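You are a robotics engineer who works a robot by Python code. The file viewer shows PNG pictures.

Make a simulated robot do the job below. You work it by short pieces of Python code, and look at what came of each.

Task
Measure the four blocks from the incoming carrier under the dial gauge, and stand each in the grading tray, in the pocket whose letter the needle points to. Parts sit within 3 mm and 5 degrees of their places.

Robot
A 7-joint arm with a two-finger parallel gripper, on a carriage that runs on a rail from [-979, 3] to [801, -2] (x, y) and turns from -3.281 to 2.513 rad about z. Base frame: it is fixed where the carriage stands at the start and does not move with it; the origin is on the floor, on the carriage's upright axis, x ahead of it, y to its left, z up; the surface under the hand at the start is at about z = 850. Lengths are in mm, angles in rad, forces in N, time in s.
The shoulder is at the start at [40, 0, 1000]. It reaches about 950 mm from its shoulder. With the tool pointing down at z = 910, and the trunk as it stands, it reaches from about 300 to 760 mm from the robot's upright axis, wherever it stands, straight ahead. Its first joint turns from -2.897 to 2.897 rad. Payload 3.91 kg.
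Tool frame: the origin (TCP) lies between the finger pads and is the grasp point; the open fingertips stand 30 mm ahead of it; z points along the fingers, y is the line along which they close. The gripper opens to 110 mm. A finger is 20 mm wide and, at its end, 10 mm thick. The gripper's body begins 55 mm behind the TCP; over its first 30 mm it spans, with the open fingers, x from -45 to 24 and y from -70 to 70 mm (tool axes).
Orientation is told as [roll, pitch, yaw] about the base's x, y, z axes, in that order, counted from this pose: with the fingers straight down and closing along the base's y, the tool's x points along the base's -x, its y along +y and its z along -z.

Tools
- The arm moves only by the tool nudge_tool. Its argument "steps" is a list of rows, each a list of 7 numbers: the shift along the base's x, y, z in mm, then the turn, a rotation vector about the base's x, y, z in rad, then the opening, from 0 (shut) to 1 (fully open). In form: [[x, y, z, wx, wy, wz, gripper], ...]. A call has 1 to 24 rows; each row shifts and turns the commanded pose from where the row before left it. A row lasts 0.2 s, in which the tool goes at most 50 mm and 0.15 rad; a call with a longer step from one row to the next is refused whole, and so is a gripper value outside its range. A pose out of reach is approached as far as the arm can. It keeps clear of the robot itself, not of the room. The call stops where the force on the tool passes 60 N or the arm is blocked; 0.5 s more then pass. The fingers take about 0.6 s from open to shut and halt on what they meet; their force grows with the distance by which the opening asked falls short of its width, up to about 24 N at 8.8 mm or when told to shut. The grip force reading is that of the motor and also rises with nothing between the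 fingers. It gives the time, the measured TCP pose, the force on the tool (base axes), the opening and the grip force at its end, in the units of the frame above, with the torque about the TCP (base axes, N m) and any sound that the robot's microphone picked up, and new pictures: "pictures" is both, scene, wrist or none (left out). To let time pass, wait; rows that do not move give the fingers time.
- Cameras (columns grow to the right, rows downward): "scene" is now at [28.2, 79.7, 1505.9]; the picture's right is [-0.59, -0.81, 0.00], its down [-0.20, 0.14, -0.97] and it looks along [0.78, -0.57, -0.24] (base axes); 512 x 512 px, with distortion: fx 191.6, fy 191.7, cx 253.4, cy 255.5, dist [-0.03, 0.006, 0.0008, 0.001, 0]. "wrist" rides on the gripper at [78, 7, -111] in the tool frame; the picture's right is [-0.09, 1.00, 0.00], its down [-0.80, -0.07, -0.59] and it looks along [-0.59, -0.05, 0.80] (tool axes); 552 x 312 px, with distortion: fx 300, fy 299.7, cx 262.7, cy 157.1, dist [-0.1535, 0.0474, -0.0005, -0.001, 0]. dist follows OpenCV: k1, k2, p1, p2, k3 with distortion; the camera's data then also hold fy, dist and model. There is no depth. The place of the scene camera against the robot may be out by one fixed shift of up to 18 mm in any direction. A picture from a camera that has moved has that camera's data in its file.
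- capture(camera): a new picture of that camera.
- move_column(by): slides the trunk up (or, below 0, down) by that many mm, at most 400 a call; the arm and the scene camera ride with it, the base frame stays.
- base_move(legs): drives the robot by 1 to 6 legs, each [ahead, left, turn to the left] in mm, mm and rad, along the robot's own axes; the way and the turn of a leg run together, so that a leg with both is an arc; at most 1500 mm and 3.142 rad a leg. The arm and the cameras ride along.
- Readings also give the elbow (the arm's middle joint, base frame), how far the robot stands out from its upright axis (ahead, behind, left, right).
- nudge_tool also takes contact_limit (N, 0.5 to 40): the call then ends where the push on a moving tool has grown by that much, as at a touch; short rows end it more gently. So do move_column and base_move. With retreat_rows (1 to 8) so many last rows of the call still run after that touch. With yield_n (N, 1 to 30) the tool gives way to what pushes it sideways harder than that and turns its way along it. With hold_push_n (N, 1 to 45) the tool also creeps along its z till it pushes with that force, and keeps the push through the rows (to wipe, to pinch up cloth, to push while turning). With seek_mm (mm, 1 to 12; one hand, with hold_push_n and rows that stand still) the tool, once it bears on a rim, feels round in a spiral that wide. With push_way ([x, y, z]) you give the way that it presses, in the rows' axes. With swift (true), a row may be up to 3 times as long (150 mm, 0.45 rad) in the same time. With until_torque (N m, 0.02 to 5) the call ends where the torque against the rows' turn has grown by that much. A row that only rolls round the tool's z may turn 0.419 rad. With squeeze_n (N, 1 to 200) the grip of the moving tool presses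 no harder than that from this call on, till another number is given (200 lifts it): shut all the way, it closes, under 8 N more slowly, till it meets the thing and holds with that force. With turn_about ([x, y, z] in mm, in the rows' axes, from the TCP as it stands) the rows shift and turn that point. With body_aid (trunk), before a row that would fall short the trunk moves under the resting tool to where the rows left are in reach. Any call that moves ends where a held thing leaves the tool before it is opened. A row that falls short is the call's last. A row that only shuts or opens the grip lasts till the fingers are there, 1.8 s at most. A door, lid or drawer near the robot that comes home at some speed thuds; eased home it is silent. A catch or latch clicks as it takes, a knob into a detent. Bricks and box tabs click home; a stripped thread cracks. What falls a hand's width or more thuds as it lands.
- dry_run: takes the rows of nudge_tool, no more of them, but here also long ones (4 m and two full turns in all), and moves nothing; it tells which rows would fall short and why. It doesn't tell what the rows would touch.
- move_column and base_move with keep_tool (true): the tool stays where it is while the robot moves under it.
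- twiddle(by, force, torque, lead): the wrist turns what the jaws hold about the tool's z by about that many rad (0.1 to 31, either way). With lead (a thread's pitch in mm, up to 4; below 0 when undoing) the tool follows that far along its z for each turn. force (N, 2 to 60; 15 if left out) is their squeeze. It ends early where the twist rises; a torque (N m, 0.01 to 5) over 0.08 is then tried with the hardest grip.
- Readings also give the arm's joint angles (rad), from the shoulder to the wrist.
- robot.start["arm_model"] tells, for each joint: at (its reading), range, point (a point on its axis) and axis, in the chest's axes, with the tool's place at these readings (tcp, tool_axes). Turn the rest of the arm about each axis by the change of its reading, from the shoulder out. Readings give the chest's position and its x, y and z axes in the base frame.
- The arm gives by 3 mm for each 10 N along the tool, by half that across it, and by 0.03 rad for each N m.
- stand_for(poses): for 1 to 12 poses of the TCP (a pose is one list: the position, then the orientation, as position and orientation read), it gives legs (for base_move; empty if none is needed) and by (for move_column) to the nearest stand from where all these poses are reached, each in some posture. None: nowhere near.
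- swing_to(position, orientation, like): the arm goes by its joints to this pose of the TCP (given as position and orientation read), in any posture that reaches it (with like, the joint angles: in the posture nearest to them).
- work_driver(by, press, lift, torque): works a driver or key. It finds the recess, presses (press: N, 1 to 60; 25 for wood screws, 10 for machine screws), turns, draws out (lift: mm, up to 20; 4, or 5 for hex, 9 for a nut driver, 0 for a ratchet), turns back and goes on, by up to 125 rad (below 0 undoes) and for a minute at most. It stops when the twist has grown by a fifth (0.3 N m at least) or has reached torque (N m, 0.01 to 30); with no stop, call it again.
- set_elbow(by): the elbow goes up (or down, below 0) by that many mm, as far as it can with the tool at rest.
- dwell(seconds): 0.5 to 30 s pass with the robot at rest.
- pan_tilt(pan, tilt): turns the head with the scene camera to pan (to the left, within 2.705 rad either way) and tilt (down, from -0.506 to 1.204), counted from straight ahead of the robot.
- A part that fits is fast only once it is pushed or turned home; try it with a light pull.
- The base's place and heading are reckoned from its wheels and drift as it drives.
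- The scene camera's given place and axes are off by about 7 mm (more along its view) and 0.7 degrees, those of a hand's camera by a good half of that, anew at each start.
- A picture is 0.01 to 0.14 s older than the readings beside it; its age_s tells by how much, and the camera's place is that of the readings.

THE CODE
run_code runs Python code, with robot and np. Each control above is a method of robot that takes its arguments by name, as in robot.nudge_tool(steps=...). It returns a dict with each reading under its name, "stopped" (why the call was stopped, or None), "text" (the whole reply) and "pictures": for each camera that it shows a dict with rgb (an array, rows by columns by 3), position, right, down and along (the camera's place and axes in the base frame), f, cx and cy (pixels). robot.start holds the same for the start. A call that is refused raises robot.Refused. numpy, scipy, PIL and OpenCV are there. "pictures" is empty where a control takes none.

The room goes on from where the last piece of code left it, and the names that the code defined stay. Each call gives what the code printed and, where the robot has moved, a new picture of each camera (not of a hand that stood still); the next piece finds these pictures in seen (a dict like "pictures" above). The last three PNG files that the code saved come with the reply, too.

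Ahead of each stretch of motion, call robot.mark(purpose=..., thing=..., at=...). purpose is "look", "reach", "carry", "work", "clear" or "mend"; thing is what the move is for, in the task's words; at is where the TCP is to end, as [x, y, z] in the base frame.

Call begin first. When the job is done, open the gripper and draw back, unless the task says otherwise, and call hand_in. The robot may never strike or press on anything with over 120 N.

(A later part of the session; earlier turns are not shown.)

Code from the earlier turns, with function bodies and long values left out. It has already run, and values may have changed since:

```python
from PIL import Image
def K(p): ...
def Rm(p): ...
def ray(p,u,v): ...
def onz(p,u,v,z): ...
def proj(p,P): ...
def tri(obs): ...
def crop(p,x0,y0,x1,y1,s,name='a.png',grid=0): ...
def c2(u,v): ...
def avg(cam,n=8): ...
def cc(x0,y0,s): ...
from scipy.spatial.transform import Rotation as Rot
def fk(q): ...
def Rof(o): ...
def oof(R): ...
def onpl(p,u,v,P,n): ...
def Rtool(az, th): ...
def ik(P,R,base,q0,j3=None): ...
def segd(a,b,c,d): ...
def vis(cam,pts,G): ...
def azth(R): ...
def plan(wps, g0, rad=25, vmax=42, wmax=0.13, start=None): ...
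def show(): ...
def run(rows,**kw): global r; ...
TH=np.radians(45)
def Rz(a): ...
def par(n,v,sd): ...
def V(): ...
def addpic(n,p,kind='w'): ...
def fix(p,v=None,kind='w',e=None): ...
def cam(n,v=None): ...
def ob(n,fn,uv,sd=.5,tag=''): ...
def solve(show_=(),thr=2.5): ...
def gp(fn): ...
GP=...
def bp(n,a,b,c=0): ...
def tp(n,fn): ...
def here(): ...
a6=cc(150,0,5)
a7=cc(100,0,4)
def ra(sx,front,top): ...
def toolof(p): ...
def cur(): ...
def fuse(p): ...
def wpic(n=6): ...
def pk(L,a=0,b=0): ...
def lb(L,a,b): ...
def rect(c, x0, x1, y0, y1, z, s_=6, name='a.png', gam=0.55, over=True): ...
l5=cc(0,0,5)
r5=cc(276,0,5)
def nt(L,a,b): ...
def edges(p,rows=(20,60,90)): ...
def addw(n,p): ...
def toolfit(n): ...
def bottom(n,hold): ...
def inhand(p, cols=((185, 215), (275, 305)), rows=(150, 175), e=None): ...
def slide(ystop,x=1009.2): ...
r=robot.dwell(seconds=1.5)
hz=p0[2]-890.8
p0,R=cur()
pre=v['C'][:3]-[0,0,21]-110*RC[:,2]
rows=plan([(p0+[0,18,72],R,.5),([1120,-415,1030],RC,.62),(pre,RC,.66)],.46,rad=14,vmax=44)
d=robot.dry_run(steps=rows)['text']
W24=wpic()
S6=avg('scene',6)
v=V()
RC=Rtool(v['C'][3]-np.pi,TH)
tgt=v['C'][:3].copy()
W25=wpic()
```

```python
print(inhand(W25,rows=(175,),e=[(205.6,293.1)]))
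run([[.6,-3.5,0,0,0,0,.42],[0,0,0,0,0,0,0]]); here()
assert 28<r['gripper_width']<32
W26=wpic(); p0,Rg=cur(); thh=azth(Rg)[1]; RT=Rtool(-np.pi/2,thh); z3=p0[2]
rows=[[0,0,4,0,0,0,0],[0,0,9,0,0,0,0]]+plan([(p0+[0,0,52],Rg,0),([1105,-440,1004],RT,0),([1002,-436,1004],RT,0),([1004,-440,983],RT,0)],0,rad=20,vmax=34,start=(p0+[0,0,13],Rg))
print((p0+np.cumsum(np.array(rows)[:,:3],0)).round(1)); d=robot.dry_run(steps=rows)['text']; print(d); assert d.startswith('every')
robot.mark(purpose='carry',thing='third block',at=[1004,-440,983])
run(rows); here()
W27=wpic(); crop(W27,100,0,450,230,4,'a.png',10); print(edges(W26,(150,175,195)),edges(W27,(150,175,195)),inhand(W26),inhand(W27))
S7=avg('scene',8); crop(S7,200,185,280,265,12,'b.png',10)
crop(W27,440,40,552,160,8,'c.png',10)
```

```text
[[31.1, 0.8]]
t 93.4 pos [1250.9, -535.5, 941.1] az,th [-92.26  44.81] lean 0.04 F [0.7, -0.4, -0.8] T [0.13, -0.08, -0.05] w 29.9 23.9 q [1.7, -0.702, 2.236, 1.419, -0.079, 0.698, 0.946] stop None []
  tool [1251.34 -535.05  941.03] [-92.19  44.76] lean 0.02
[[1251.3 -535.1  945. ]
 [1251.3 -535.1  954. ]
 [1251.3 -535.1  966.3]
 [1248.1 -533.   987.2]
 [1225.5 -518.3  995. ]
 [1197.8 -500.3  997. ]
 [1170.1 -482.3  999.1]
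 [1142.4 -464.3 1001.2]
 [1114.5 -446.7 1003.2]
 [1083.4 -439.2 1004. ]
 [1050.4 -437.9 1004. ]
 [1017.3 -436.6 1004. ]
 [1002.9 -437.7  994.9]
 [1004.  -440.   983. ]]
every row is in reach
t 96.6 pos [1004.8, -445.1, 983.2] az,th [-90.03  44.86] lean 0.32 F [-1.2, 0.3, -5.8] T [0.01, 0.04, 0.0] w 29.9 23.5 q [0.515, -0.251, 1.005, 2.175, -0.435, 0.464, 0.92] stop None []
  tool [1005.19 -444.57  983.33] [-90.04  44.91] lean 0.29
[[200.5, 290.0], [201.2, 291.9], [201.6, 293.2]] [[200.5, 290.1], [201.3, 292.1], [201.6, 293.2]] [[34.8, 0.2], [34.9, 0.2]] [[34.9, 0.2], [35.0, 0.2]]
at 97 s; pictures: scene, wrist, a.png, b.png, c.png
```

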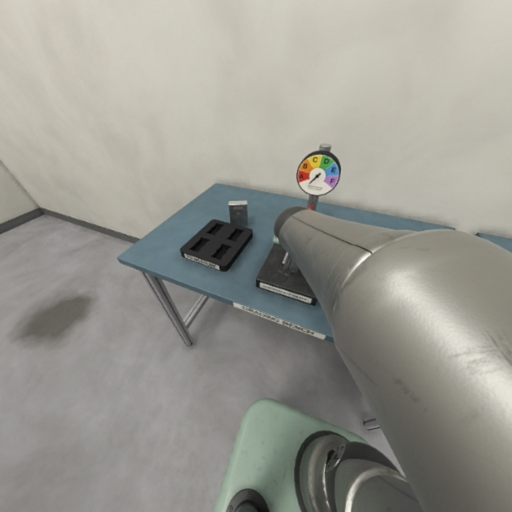

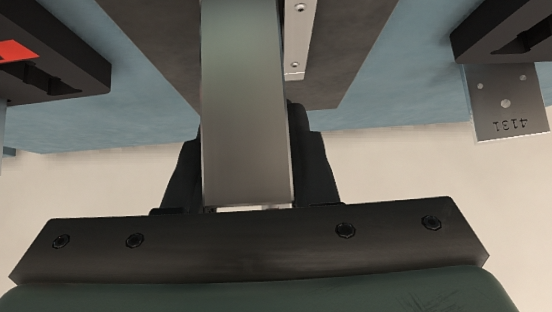

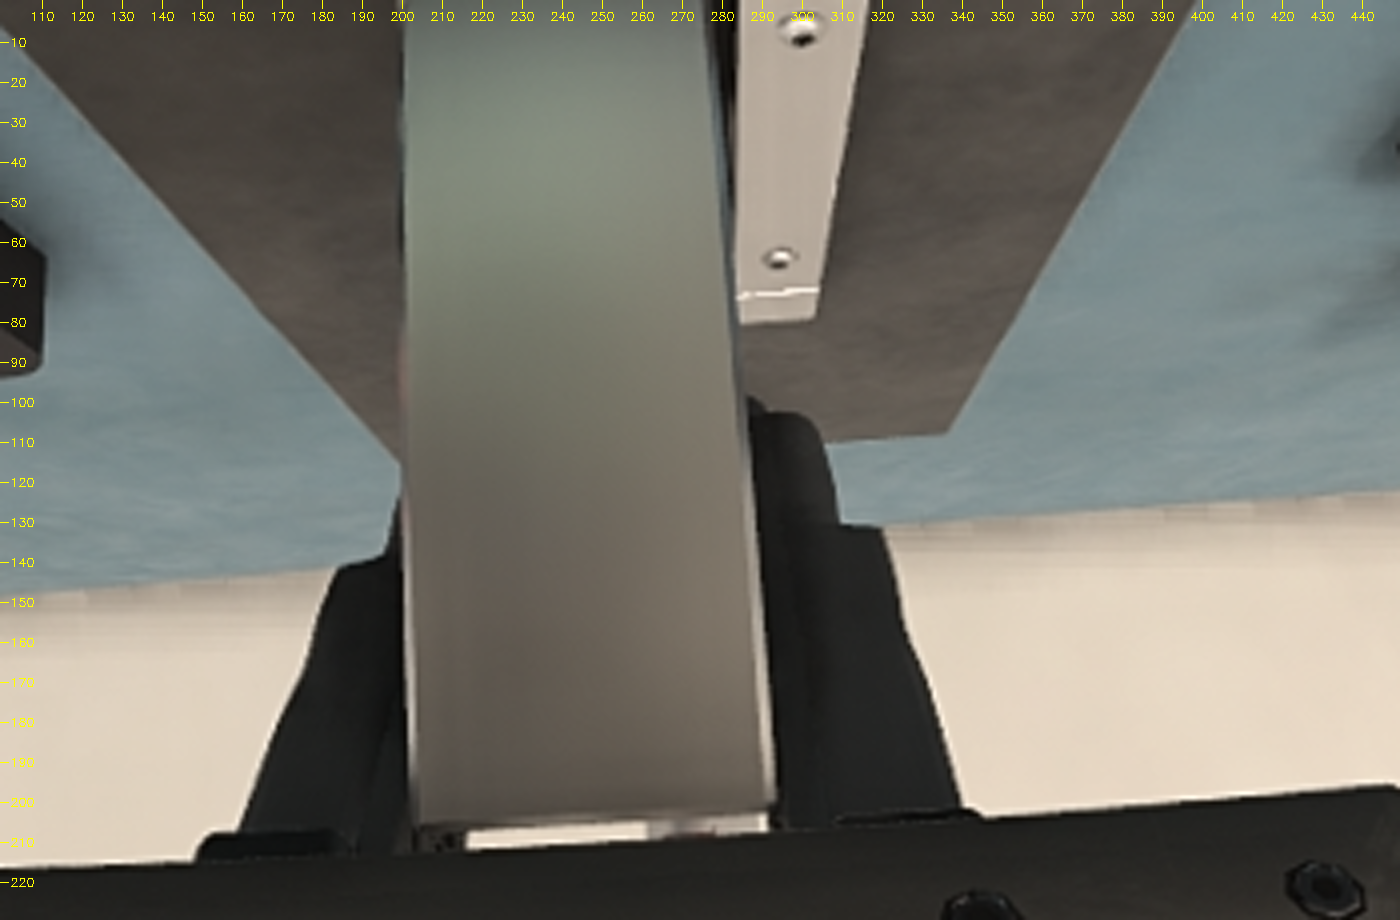

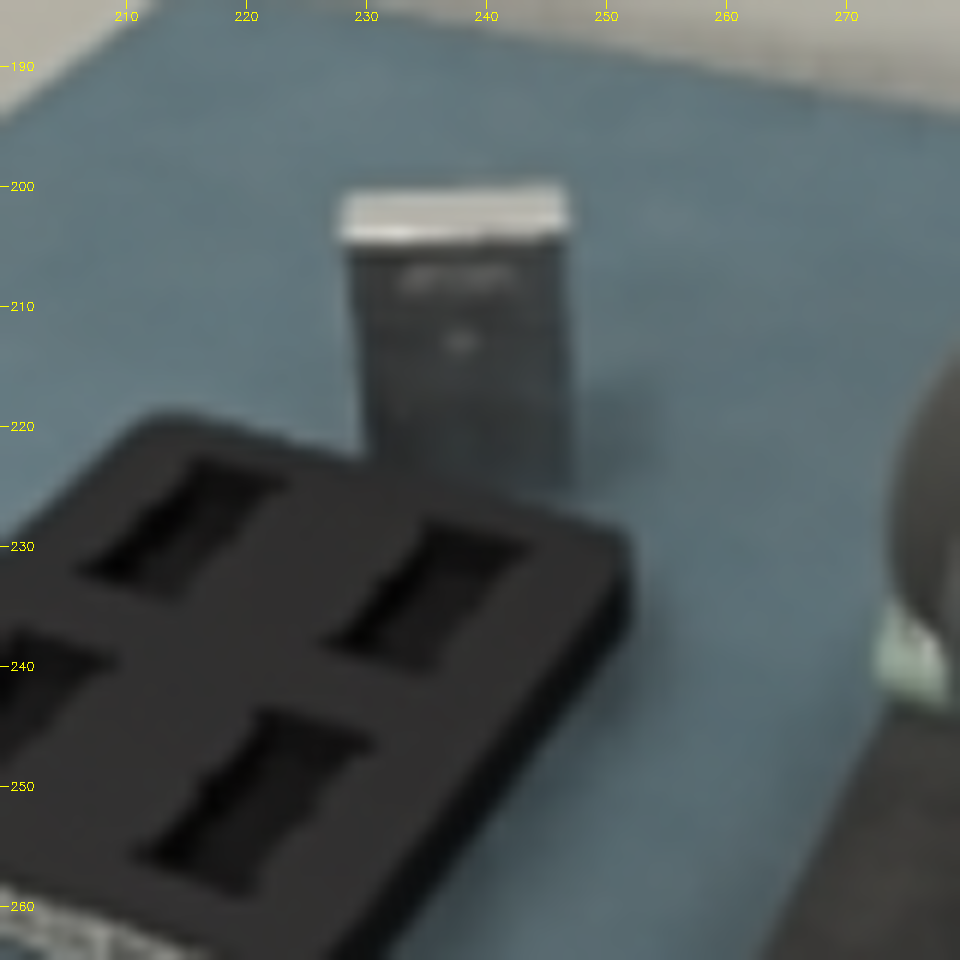

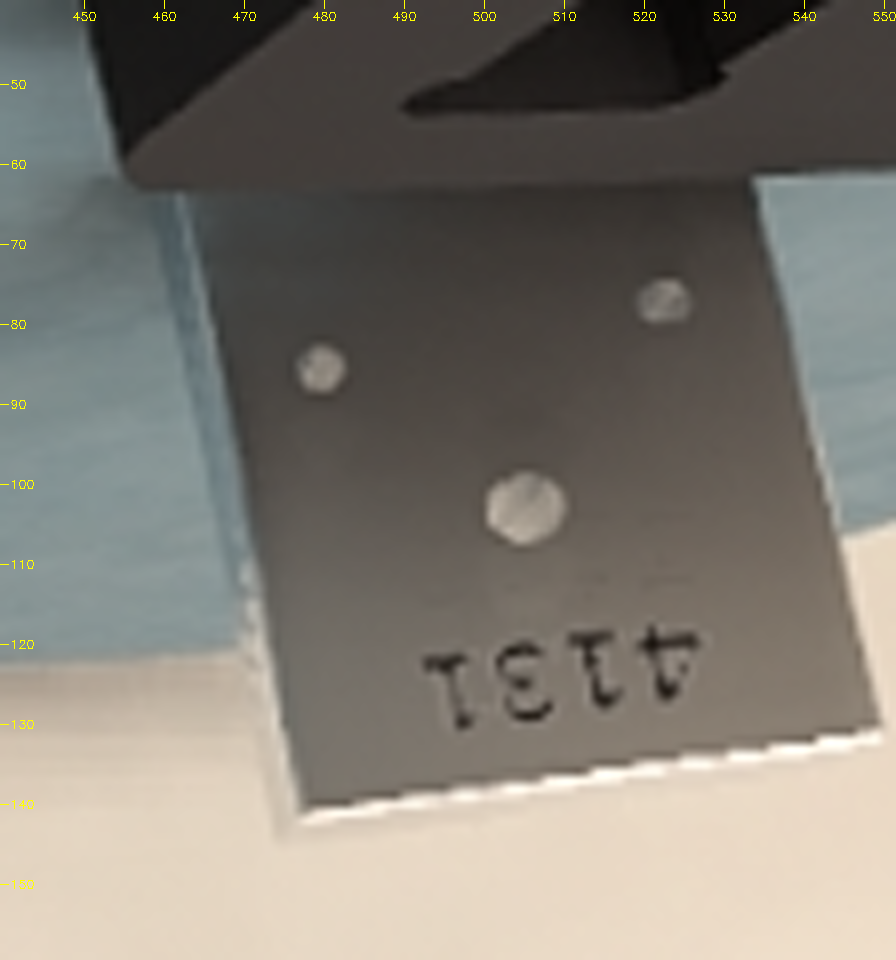

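```python
addw('W27',W27); g8=cc(440,40,8)
for n,a in dict(fo=(815,319),pBR=(947,433),sc2=(779,258),sc3=(802,28)).items(): ob('W27',GP[n],a7(*a),.5,n)
ob('W27',bp('B',-1,1),g8(297,820),.6,'B'); ob('W27',bp('B',1,1),g8(888,736),.6,'B')
p,R=cur(); dw=Rot.from_matrix(RT@R.T).as_rotvec()
rows=[[(1007.6-p[0])/2,-1,-3.5,*(dw/2),0]]*2+[[0,0,-.8,0,0,0,0]]*10
run(rows,contact_limit=3); here()
p,R=cur(); assert r['stopped'] and 970<p[2]<974.2
def slide(ystop,x=1009.2):
    p,R=cur(); L=(ystop-1.6)-p[1]; wts=np.array([4,8,8,8,7,6,5,5,4,3,2,1.2,.8]); wts/=wts.sum()
    rows=[[(x-p[0])*k,L*k,0,0,0,0,0] for i,k in enumerate(wts)]+[[0]*7]*2
    run(rows); here(); print('mean',r.get('mean force'))
robot.mark(purpose='work',thing='third block under the dial gauge',at=[1009,-505,972])
slide(-505)
W28=wpic(); crop(W28,100,0,450,230,4,'a.png',10)
```

```text
t 99.7 pos [1006.4, -444.8, 970.7] az,th [-90.12  44.58] lean 0.12 F [-0.1, 0.5, -4.3] T [-0.02, 0.0, -0.01] w 29.9 23.8 q [0.571, -0.237, 1.072, 2.189, -0.48, 0.445, 0.972] stop stopped in row 12: the force on the tool changed by as much as was asked; the commanded pose now lies on the row's line, as far along as the tool got []
  tool [1006.84 -444.59  970.8 ] [-90.09  44.57] lean 0.08
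t 102.7 pos [1010.6, -505.9, 971.2] az,th [-90.21  44.58] lean -0.08 F [0.5, -0.4, -4.6] T [-0.03, -0.04, -0.01] w 29.9 23.9 q [0.752, 0.14, 1.386, 2.047, -1.052, 0.656, 1.363] stop None []
  tool [1009.86 -505.26  971.58] [-90.13  44.5 ] lean -0.09
mean [0.32, 0.19, -5.09]
at 103 s; pictures: scene, wrist, a.png
```

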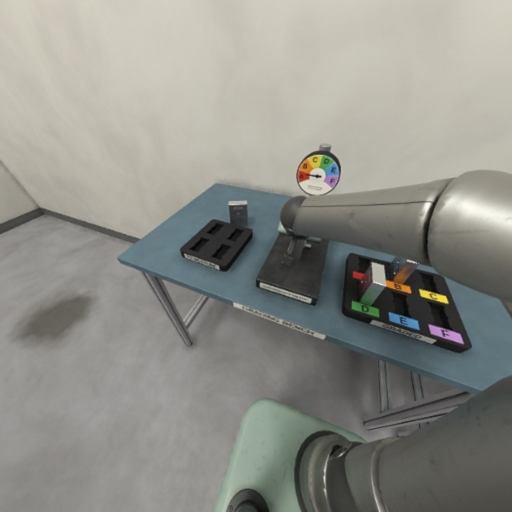

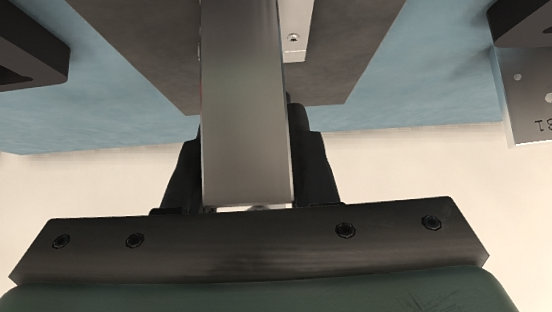

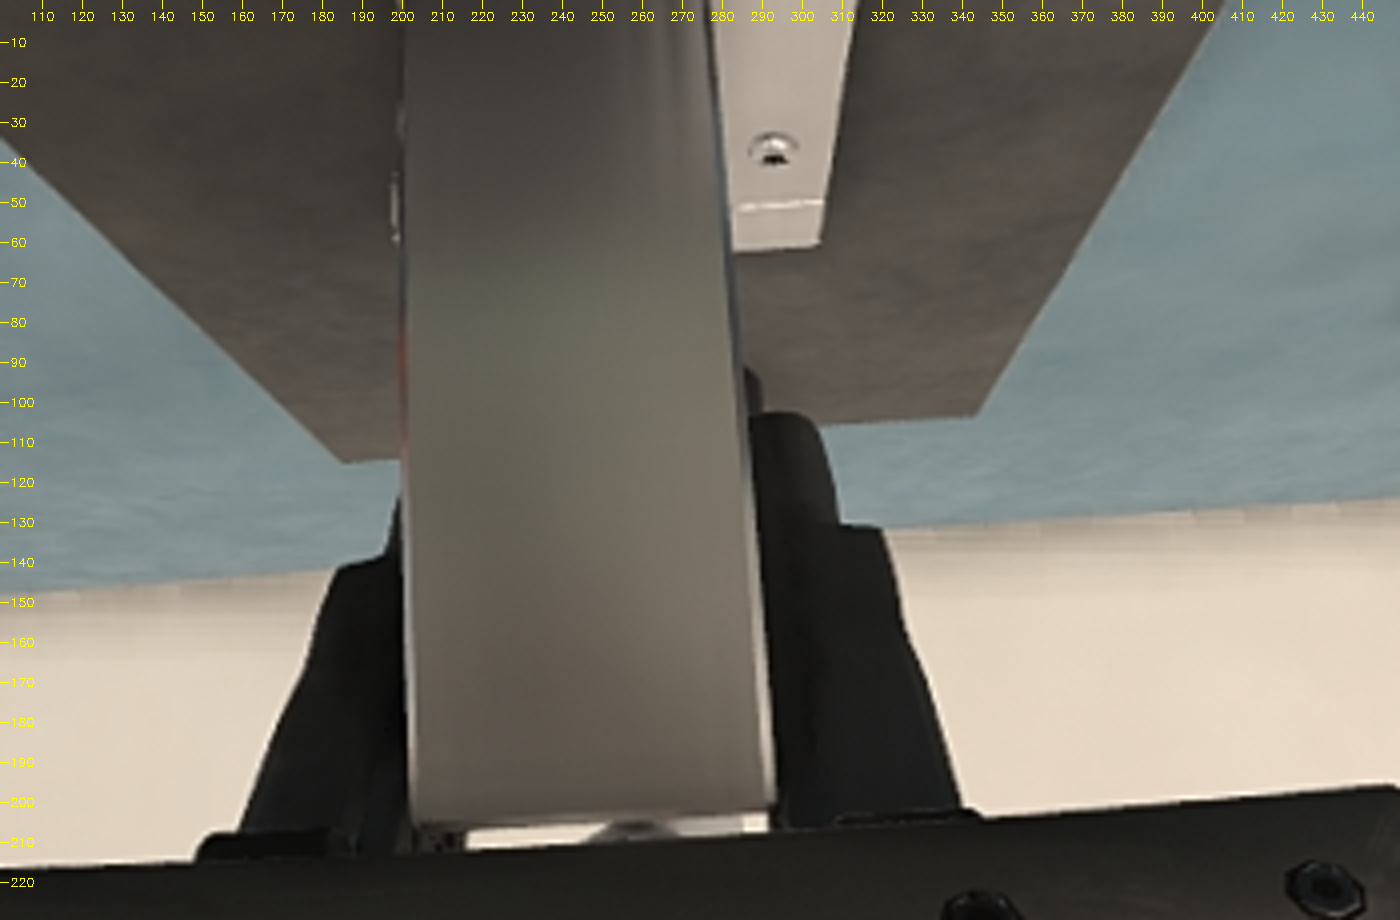

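```python
run([[0,-.6,-.1,0,0,0,0]]*2+[[0]*7]*2); here(); print('mean',r.get('mean force'))
run([[0,0,0,0,0,0,.44]])
r=robot.dwell(seconds=1.5); show(); here()
W29=wpic(); crop(W29,100,0,450,230,4,'a.png',10); print(edges(W29,(150,175,195)),inhand(W29))
D3=avg('scene',6); crop(D3,285,140,355,210,10,'b.png')
```

```text
t 103.6 pos [1010.8, -506.2, 971.3] az,th [-90.29  44.23] lean -0.16 F [-1.7, 2.4, -3.2] T [0.14, -0.03, -0.05] w 29.9 23.8 q [0.742, 0.147, 1.382, 2.042, -1.054, 0.668, 1.363] stop None []
  tool [1010.69 -505.62  971.1 ] [-90.2   44.25] lean -0.14
mean [-1.16, 2.33, -4.13]
t 104.2 pos [1010.1, -507.2, 971.1] az,th [-90.14  44.69] lean 0.04 F [0.6, -0.6, 0.0] T [-0.04, -0.02, 0.0] w 48.0 0.1 q [0.737, 0.147, 1.372, 2.047, -1.07, 0.658, 1.379] stop None []
t 105.7 pos [1010.0, -507.0, 970.9] az,th [-90.14  44.69] lean 0.04 F [0.1, 1.2, -0.2] T [-0.02, 0.01, -0.01] w 48.0 0.0 q [0.737, 0.145, 1.372, 2.049, -1.07, 0.656, 1.379] stop None []
  tool [1010.36 -506.78  970.97] [-90.15  44.75] lean 0.04
[[200.3, 288.5], [200.7, 290.4], [198.6, 294.3]] [[33.4, -0.2], [33.8, -0.2]]
at 106 s; pictures: scene, wrist, a.png, b.png
```

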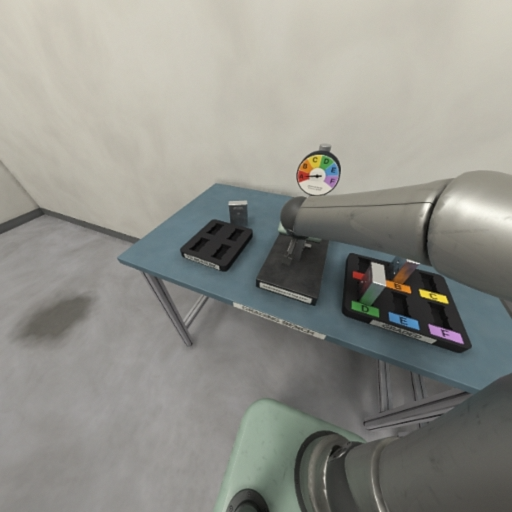

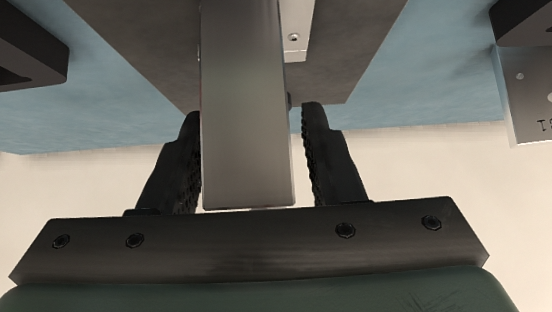

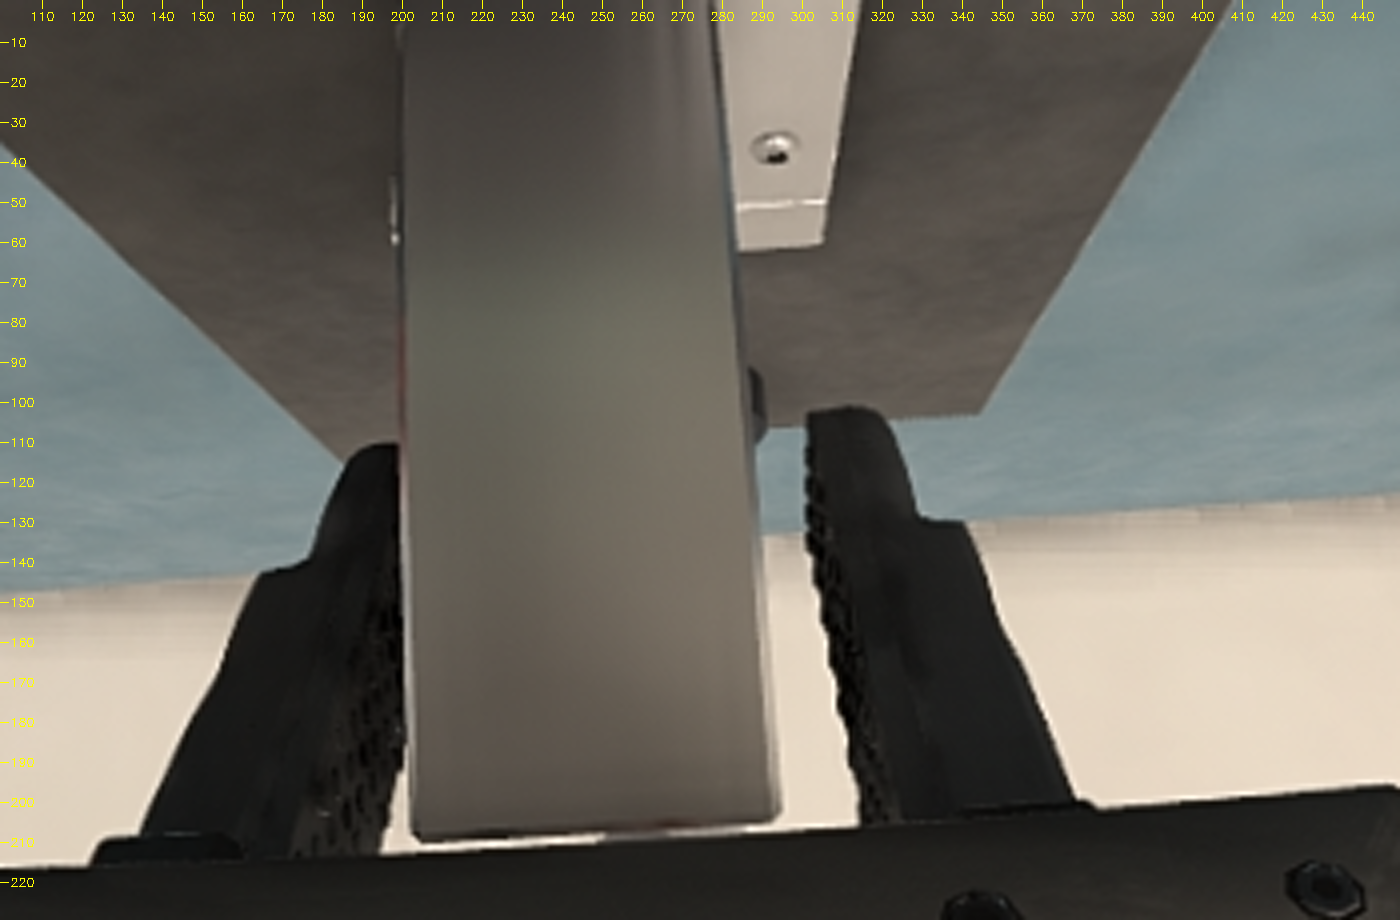

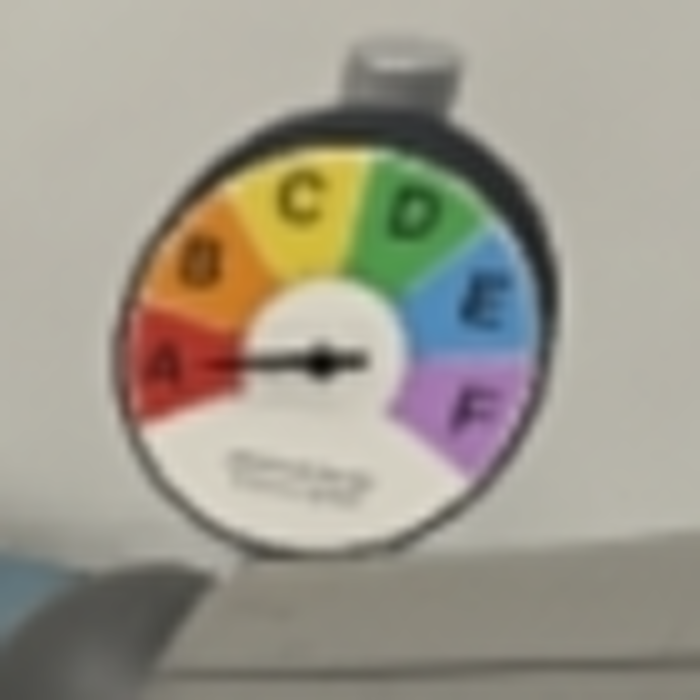

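```python
R25=Rtool(-np.pi/2-.002,np.radians(24)); p0,_=cur()
robot.mark(purpose='reach',thing='third block',at=[1010,-506,979])
run(plan([([1010,-506,979],R25,.44)],.44)+[[0,0,0,0,0,0,0]]); here()
assert 28<r['gripper_width']<32
W30=wpic(); crop(W30,100,0,450,230,4,'a.png',10)
```

```text
t 107.8 pos [1010.1, -507.6, 979.0] az,th [-90.05  23.78] lean -0.21 F [-0.4, -0.4, -0.6] T [-0.02, -0.08, 0.1] w 29.7 23.8 q [0.654, 0.403, 1.412, 1.798, -0.785, 1.065, 1.038] stop None []
  tool [1009.12 -507.09  979.14] [-89.96  23.73] lean -0.19
at 108 s; pictures: scene, wrist, a.png
```

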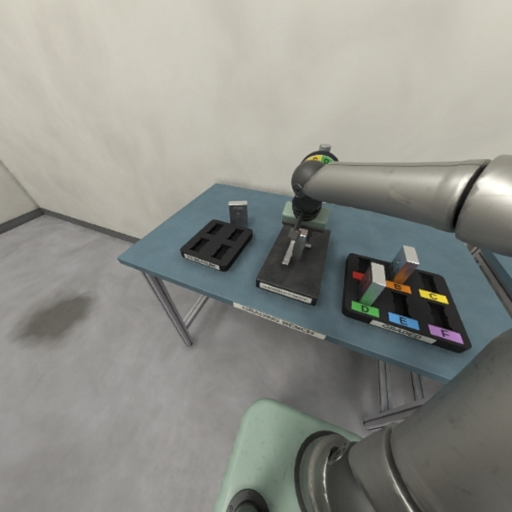

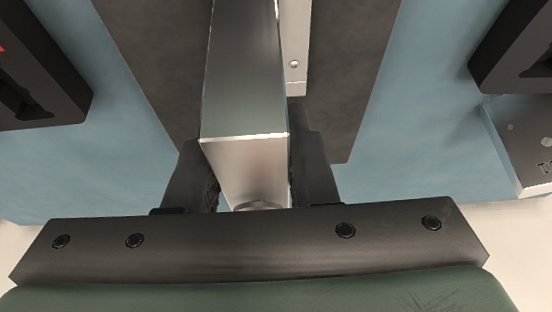

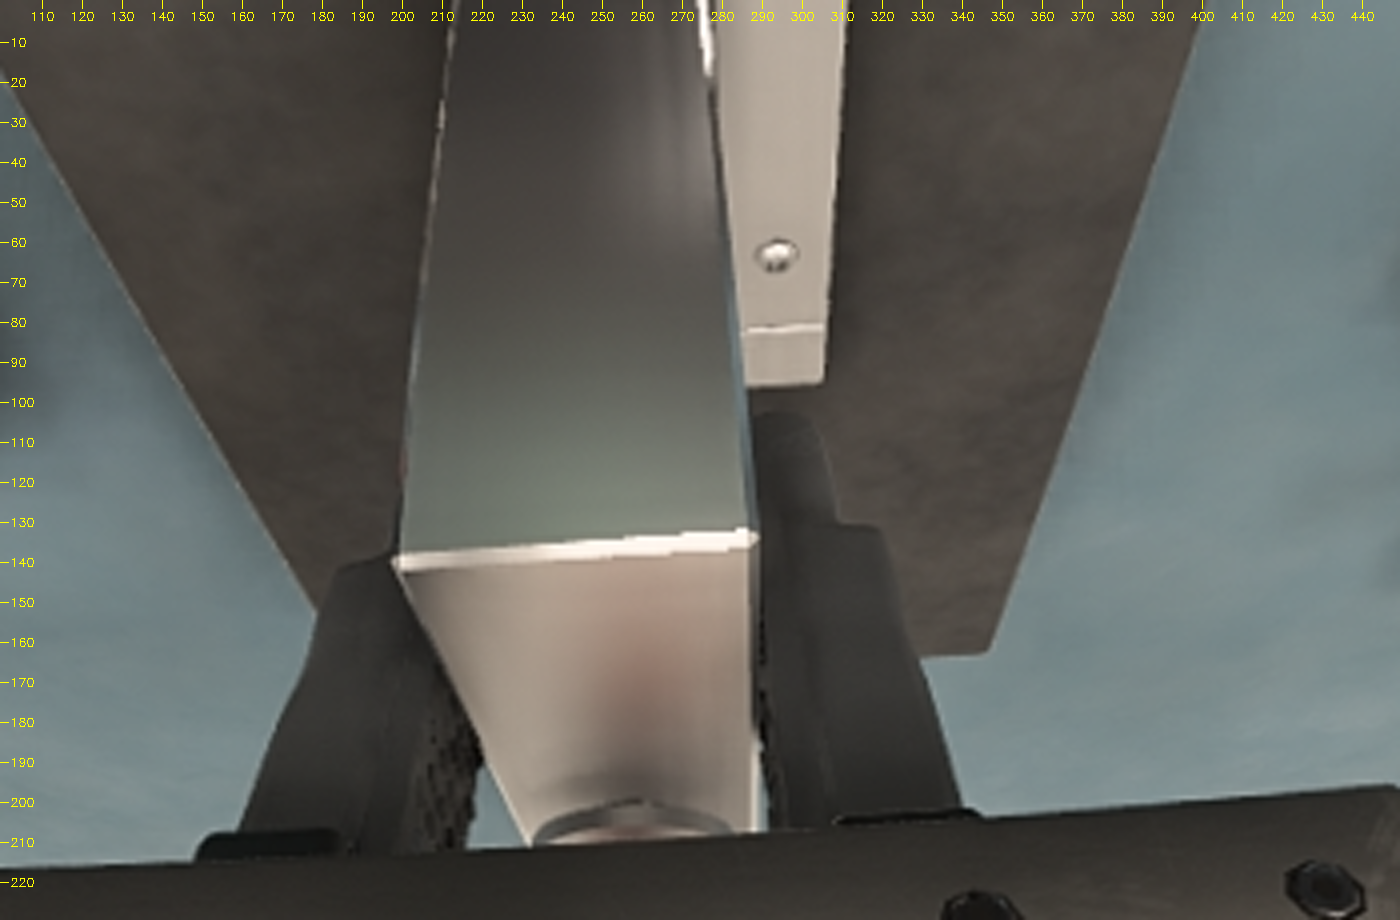

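```python
addw('W30',W30)
for n,a in dict(fo=(824,383),pBR=(988,654),sc2=(776,256)).items(): ob('W30',GP[n],a7(*a),.5,n)
solve(['g','B','eW30']); v=V(); o,Rh=toolfit('W30'); thh=azth(Rh)[1]
bc=v['g'][:3]+Rz(v['g'][3])@[-15,36,0]; print(o,np.degrees(azth(Rh)),bc-o)
c=cam('W30'); print([onz(c,*a7(*q),v['g'][2]+103)-o for q in ((391,562),(759,537))])
hold=Rh.T@(bc-o); hold[1]=.1; hz=o[2]-bc[2]
p0,_=cur(); RT=Rtool(-np.pi/2+v['t'][3],thh); PA=pk('A')(v); hov=PA+[0,0,6]-RT@hold
rows=plan([(p0+[-1.5,52,.5],RT,0),([975,-447,1003],RT,0),([900,-485,1003],RT,0),([855,-538,997],RT,0),(hov+[10,0,12],RT,0),(hov,RT,0)],0,rad=16,vmax=32)
print((p0+np.cumsum(np.array(rows)[:,:3],0)).round(1)); d=robot.dry_run(steps=rows+[[0,0,-27,0,0,0,0]])['text']; print(d); assert d.startswith('every')
robot.mark(purpose='carry',thing='third block to pocket A',at=(hov-[0,0,26]).round().tolist())
run(rows); here()
W31=wpic(); crop(W31,0,0,276,200,5,'a.png',10); crop(W31,276,0,552,200,5,'b.png',10)
```

```text
g [1025.473, -541.48, 890.165, -0.002] +- [0.354, 0.534, 0.572, 0.002]
B [1285.926, -636.369, 955.492, 0.474] +- [0.838, 1.471, 0.668, 0.029]
eW30 [0.083, -0.447, -0.152, -0.0, -0.0, 0.0] +- [0.365, 0.403, 0.651, 0.001, 0.001, 0.001]
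rms 0.78 [('W2', 'fo', [-1.3, -0.2]), ('W4', 'fs_bot', [-0.2, -1.5]), ('W4', 'C', [-2.3, 1.8]), ('W14', 'nC', [0.5, 2.2]), ('W14', 'nC', [-0.7, -1.6]), ('W23', 'nE', [1.0, 2.8])]
[1009.28 -506.73  978.81] [-89.94  23.72] [  1.27   1.29 -88.64]
[array([-14.59,  36.84,  14.36]), array([15.3 , 36.72, 14.36])]
[[1008.8 -495.9  979.3]
 [1008.2 -473.5  979.5]
 [ 998.  -453.   986.6]
 [ 973.6 -449.8 1001.1]
 [ 946.9 -461.2 1003. ]
 [ 919.9 -474.9 1003. ]
 [ 895.1 -491.4 1002.2]
 [ 875.3 -514.1  999.7]
 [ 854.7 -535.   996.7]
 [ 826.9 -542.   990.9]
 [ 806.7 -544.4  983.5]
 [ 799.4 -544.5  975.1]]
every row is in reach
t 110.7 pos [800.2, -544.5, 976.3] az,th [-89.97  23.84] lean -0.16 F [0.1, 0.0, -5.9] T [0.03, -0.02, -0.01] w 29.7 23.8 q [1.246, 0.6, 1.67, 1.852, -0.878, 1.063, 0.695] stop None []
  tool [ 800.16 -544.24  976.44] [-89.91  23.76] lean -0.18
at 111 s; pictures: scene, wrist, a.png, b.png
```

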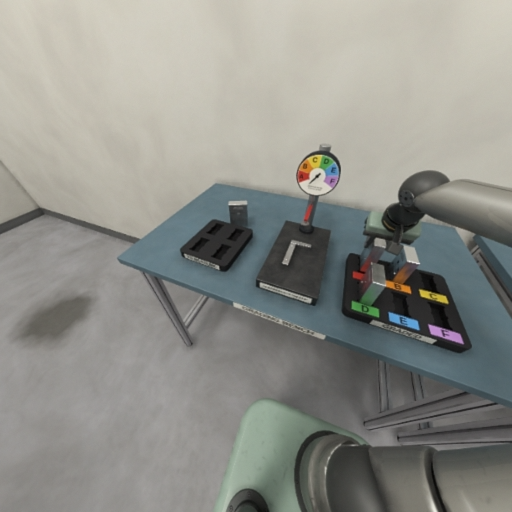

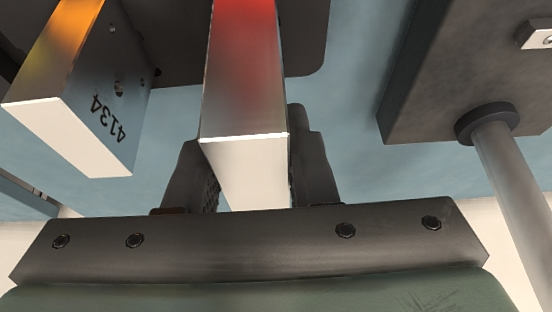

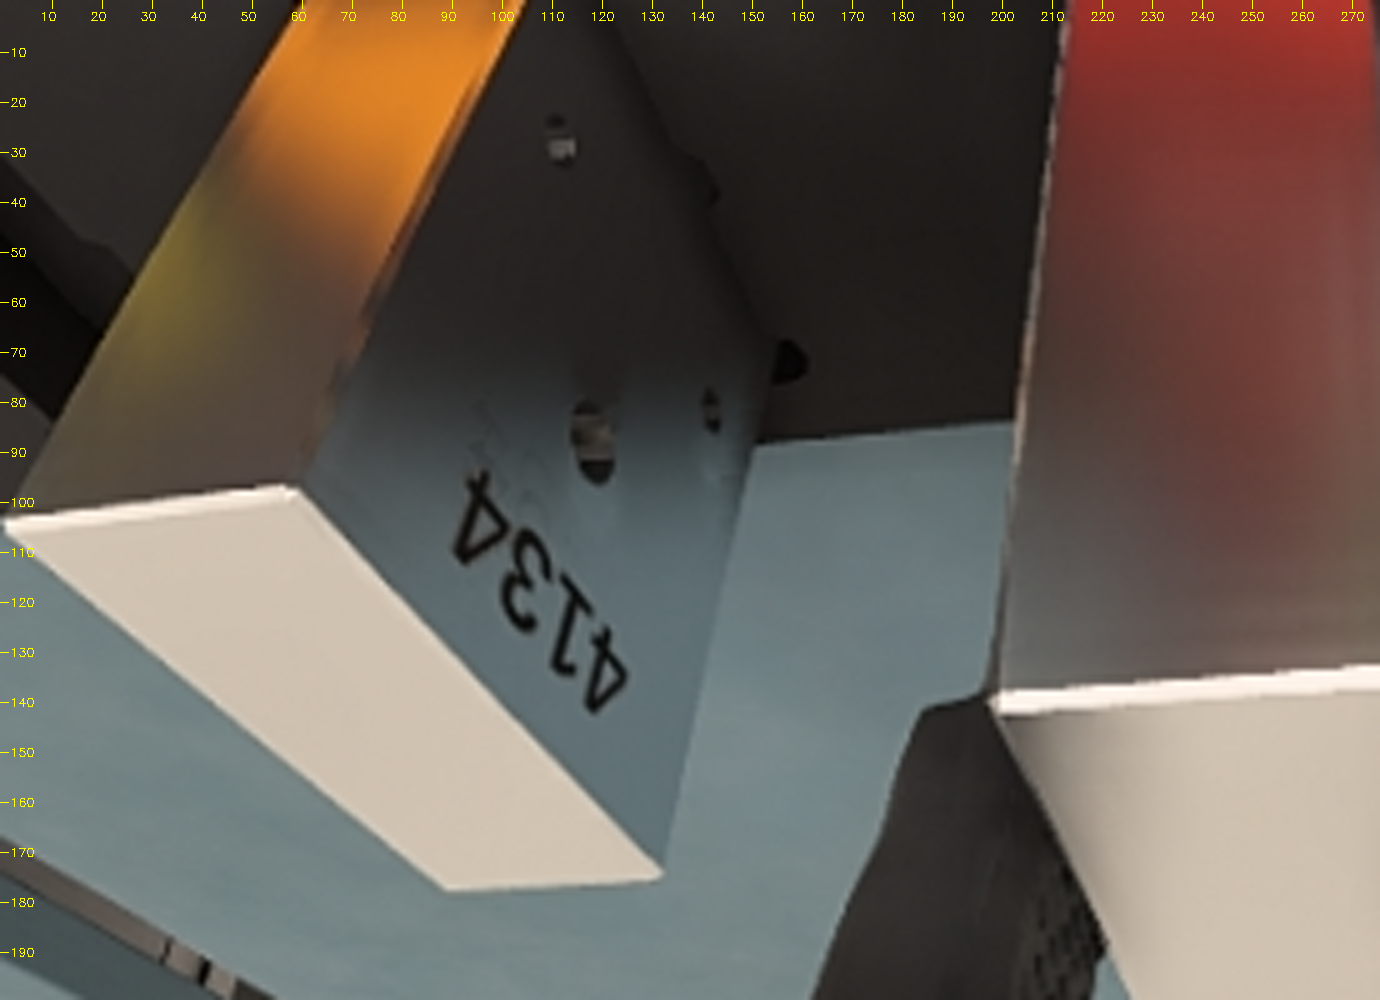

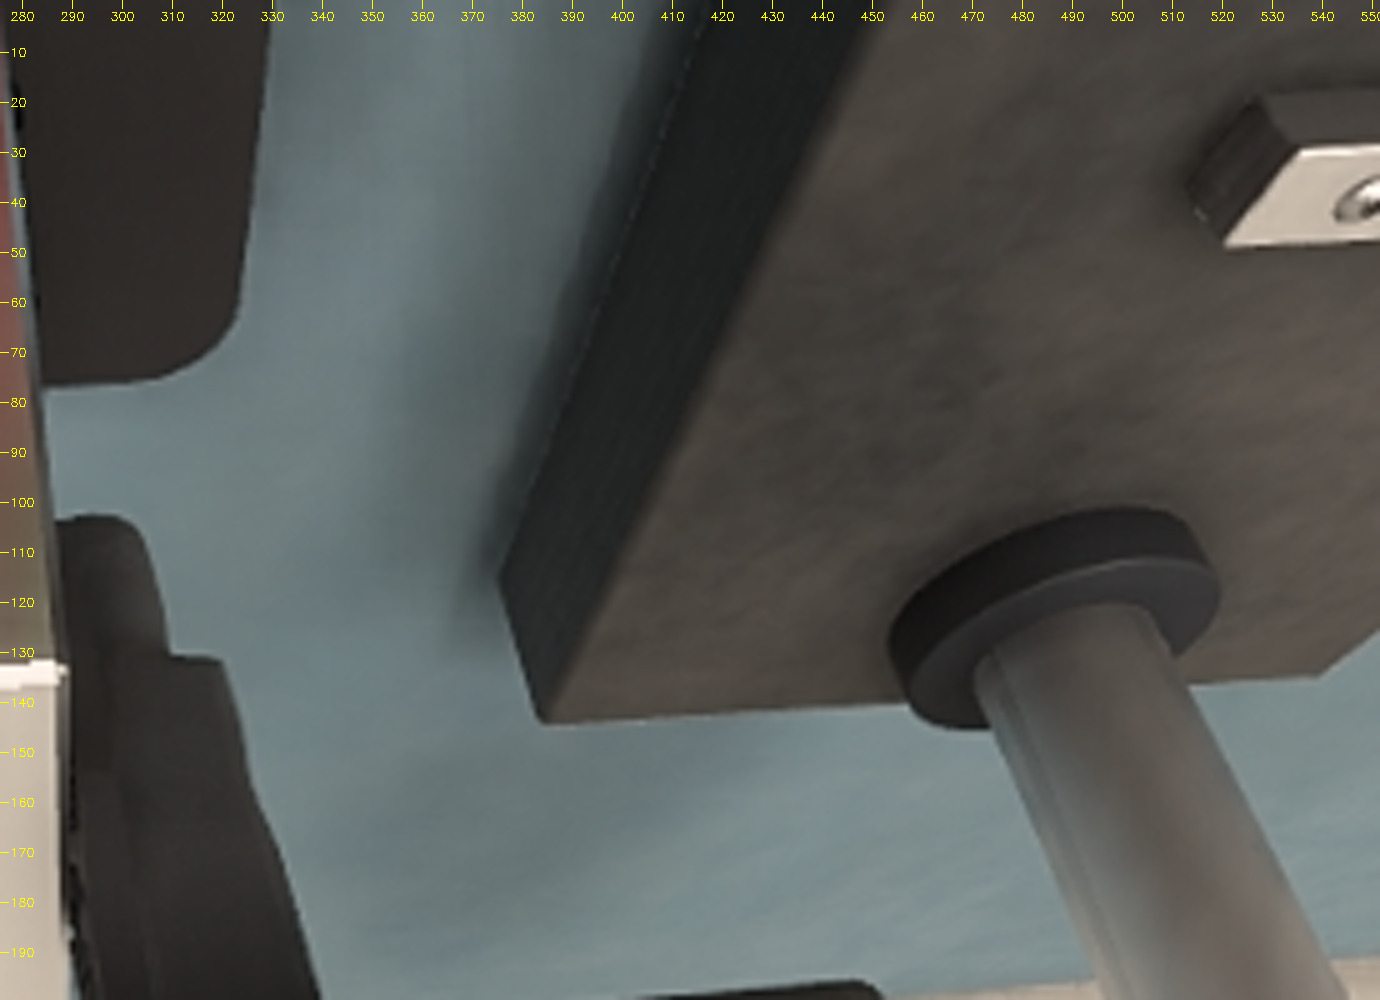

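```python
addw('W31',W31)
for n,a in dict(pBL=(539,725),pBLb=(498,578),pBR=(1320,675),fs_in=(1299,146),fs_out=(1222,250),fs_bot=(1262,96)).items(): ob('W31',GP[n],r5(*a),.6,n)
ob('W31',nt('B',1,-1),l5(809,364),.7,'nB')
solve(['t','eW31'])
print(toolfit('W31')[0],np.degrees(azth(toolfit('W31')[1])),'bottom - pocket',bottom('W31',hold)-pk('A')(V()))
a=rect(cam('W31'),690,870,-605,-535,V()['t'][2],7,'c.png'); b=rect(cam('W14'),690,870,-605,-535,V()['t'][2],7,'c.png'); Image.fromarray(np.vstack([a,b])).save('c.png')
```

```text
t [709.727, -543.39, 880.341, -0.003] +- [0.423, 0.711, 0.569, 0.002]
eW31 [0.317, -0.26, -0.205, 0.0, -0.0, -0.0] +- [0.447, 0.398, 0.46, 0.001, 0.001, 0.001]
rms 0.79 [('W2', 'fo', [-1.3, -0.2]), ('W4', 'fs_bot', [-0.2, -1.3]), ('W4', 'C', [-2.3, 1.8]), ('W14', 'nC', [0.6, 2.3]), ('W14', 'nC', [-0.6, -1.5]), ('W23', 'nE', [1.1, 3.0])]
[ 800.55 -543.98  976.35] [-89.91  23.77] bottom - pocket [0.86 0.87 7.37]
at 111 s; pictures: c.png
```

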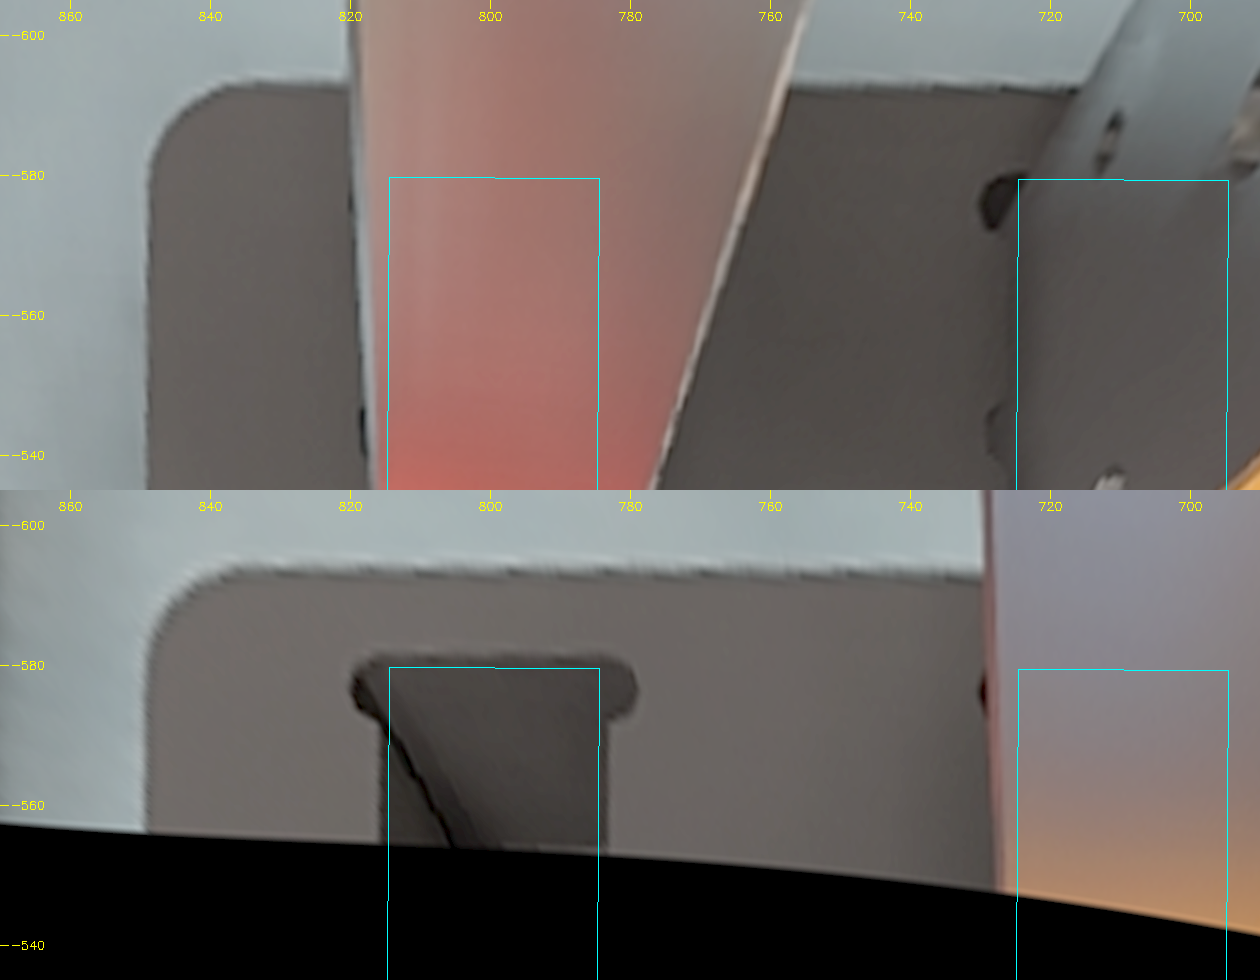

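```python
rows=[[-.7,-.1,-2.8,0,0,-.003,0],[0,0,-2.2,0,0,0,0]]+[[0,0,-1.5,0,0,0,0]]*3+[[0,0,-3.8,0,0,0,0]]*4+[[0,0,-1,0,0,0,0]]*8
run(rows,contact_limit=6); here(); print('expected',860.4+hz)
```

```text
t 112.4 pos [799.5, -543.6, 968.8] az,th [-90.3   23.55] lean 0.0 F [0.1, 0.3, -4.9] T [0.04, 0.04, 0.01] w 29.7 23.7 q [1.246, 0.6, 1.656, 1.868, -0.878, 1.044, 0.703] stop stopped in row 6: the force on the tool changed by as much as was asked; the commanded pose now lies on the row's line, as far along as the tool got []
  tool [ 799.59 -543.45  968.29] [-90.3  23.6] lean 0.07
expected 949.0440446707374
at 112 s; pictures: scene, wrist
```

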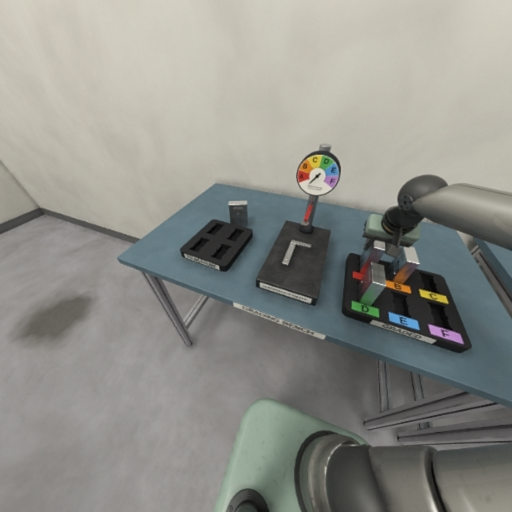

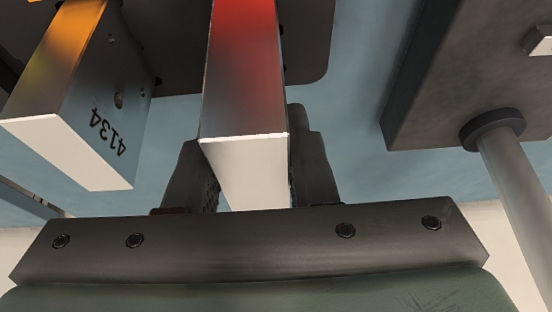

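```python
W32=wpic()
a=rect(fix(W32),690,870,-605,-525,V()['t'][2],7,'c.png'); b=rect(cam('W31'),690,870,-605,-535,V()['t'][2],7,'c.png'); Image.fromarray(np.vstack([a,b])).save('c.png')
crop(W32,0,0,276,200,5,'a.png',10); crop(W32,276,0,552,200,5,'b.png',10)
```

```text
at 112 s; pictures: c.png, a.png, b.png
```

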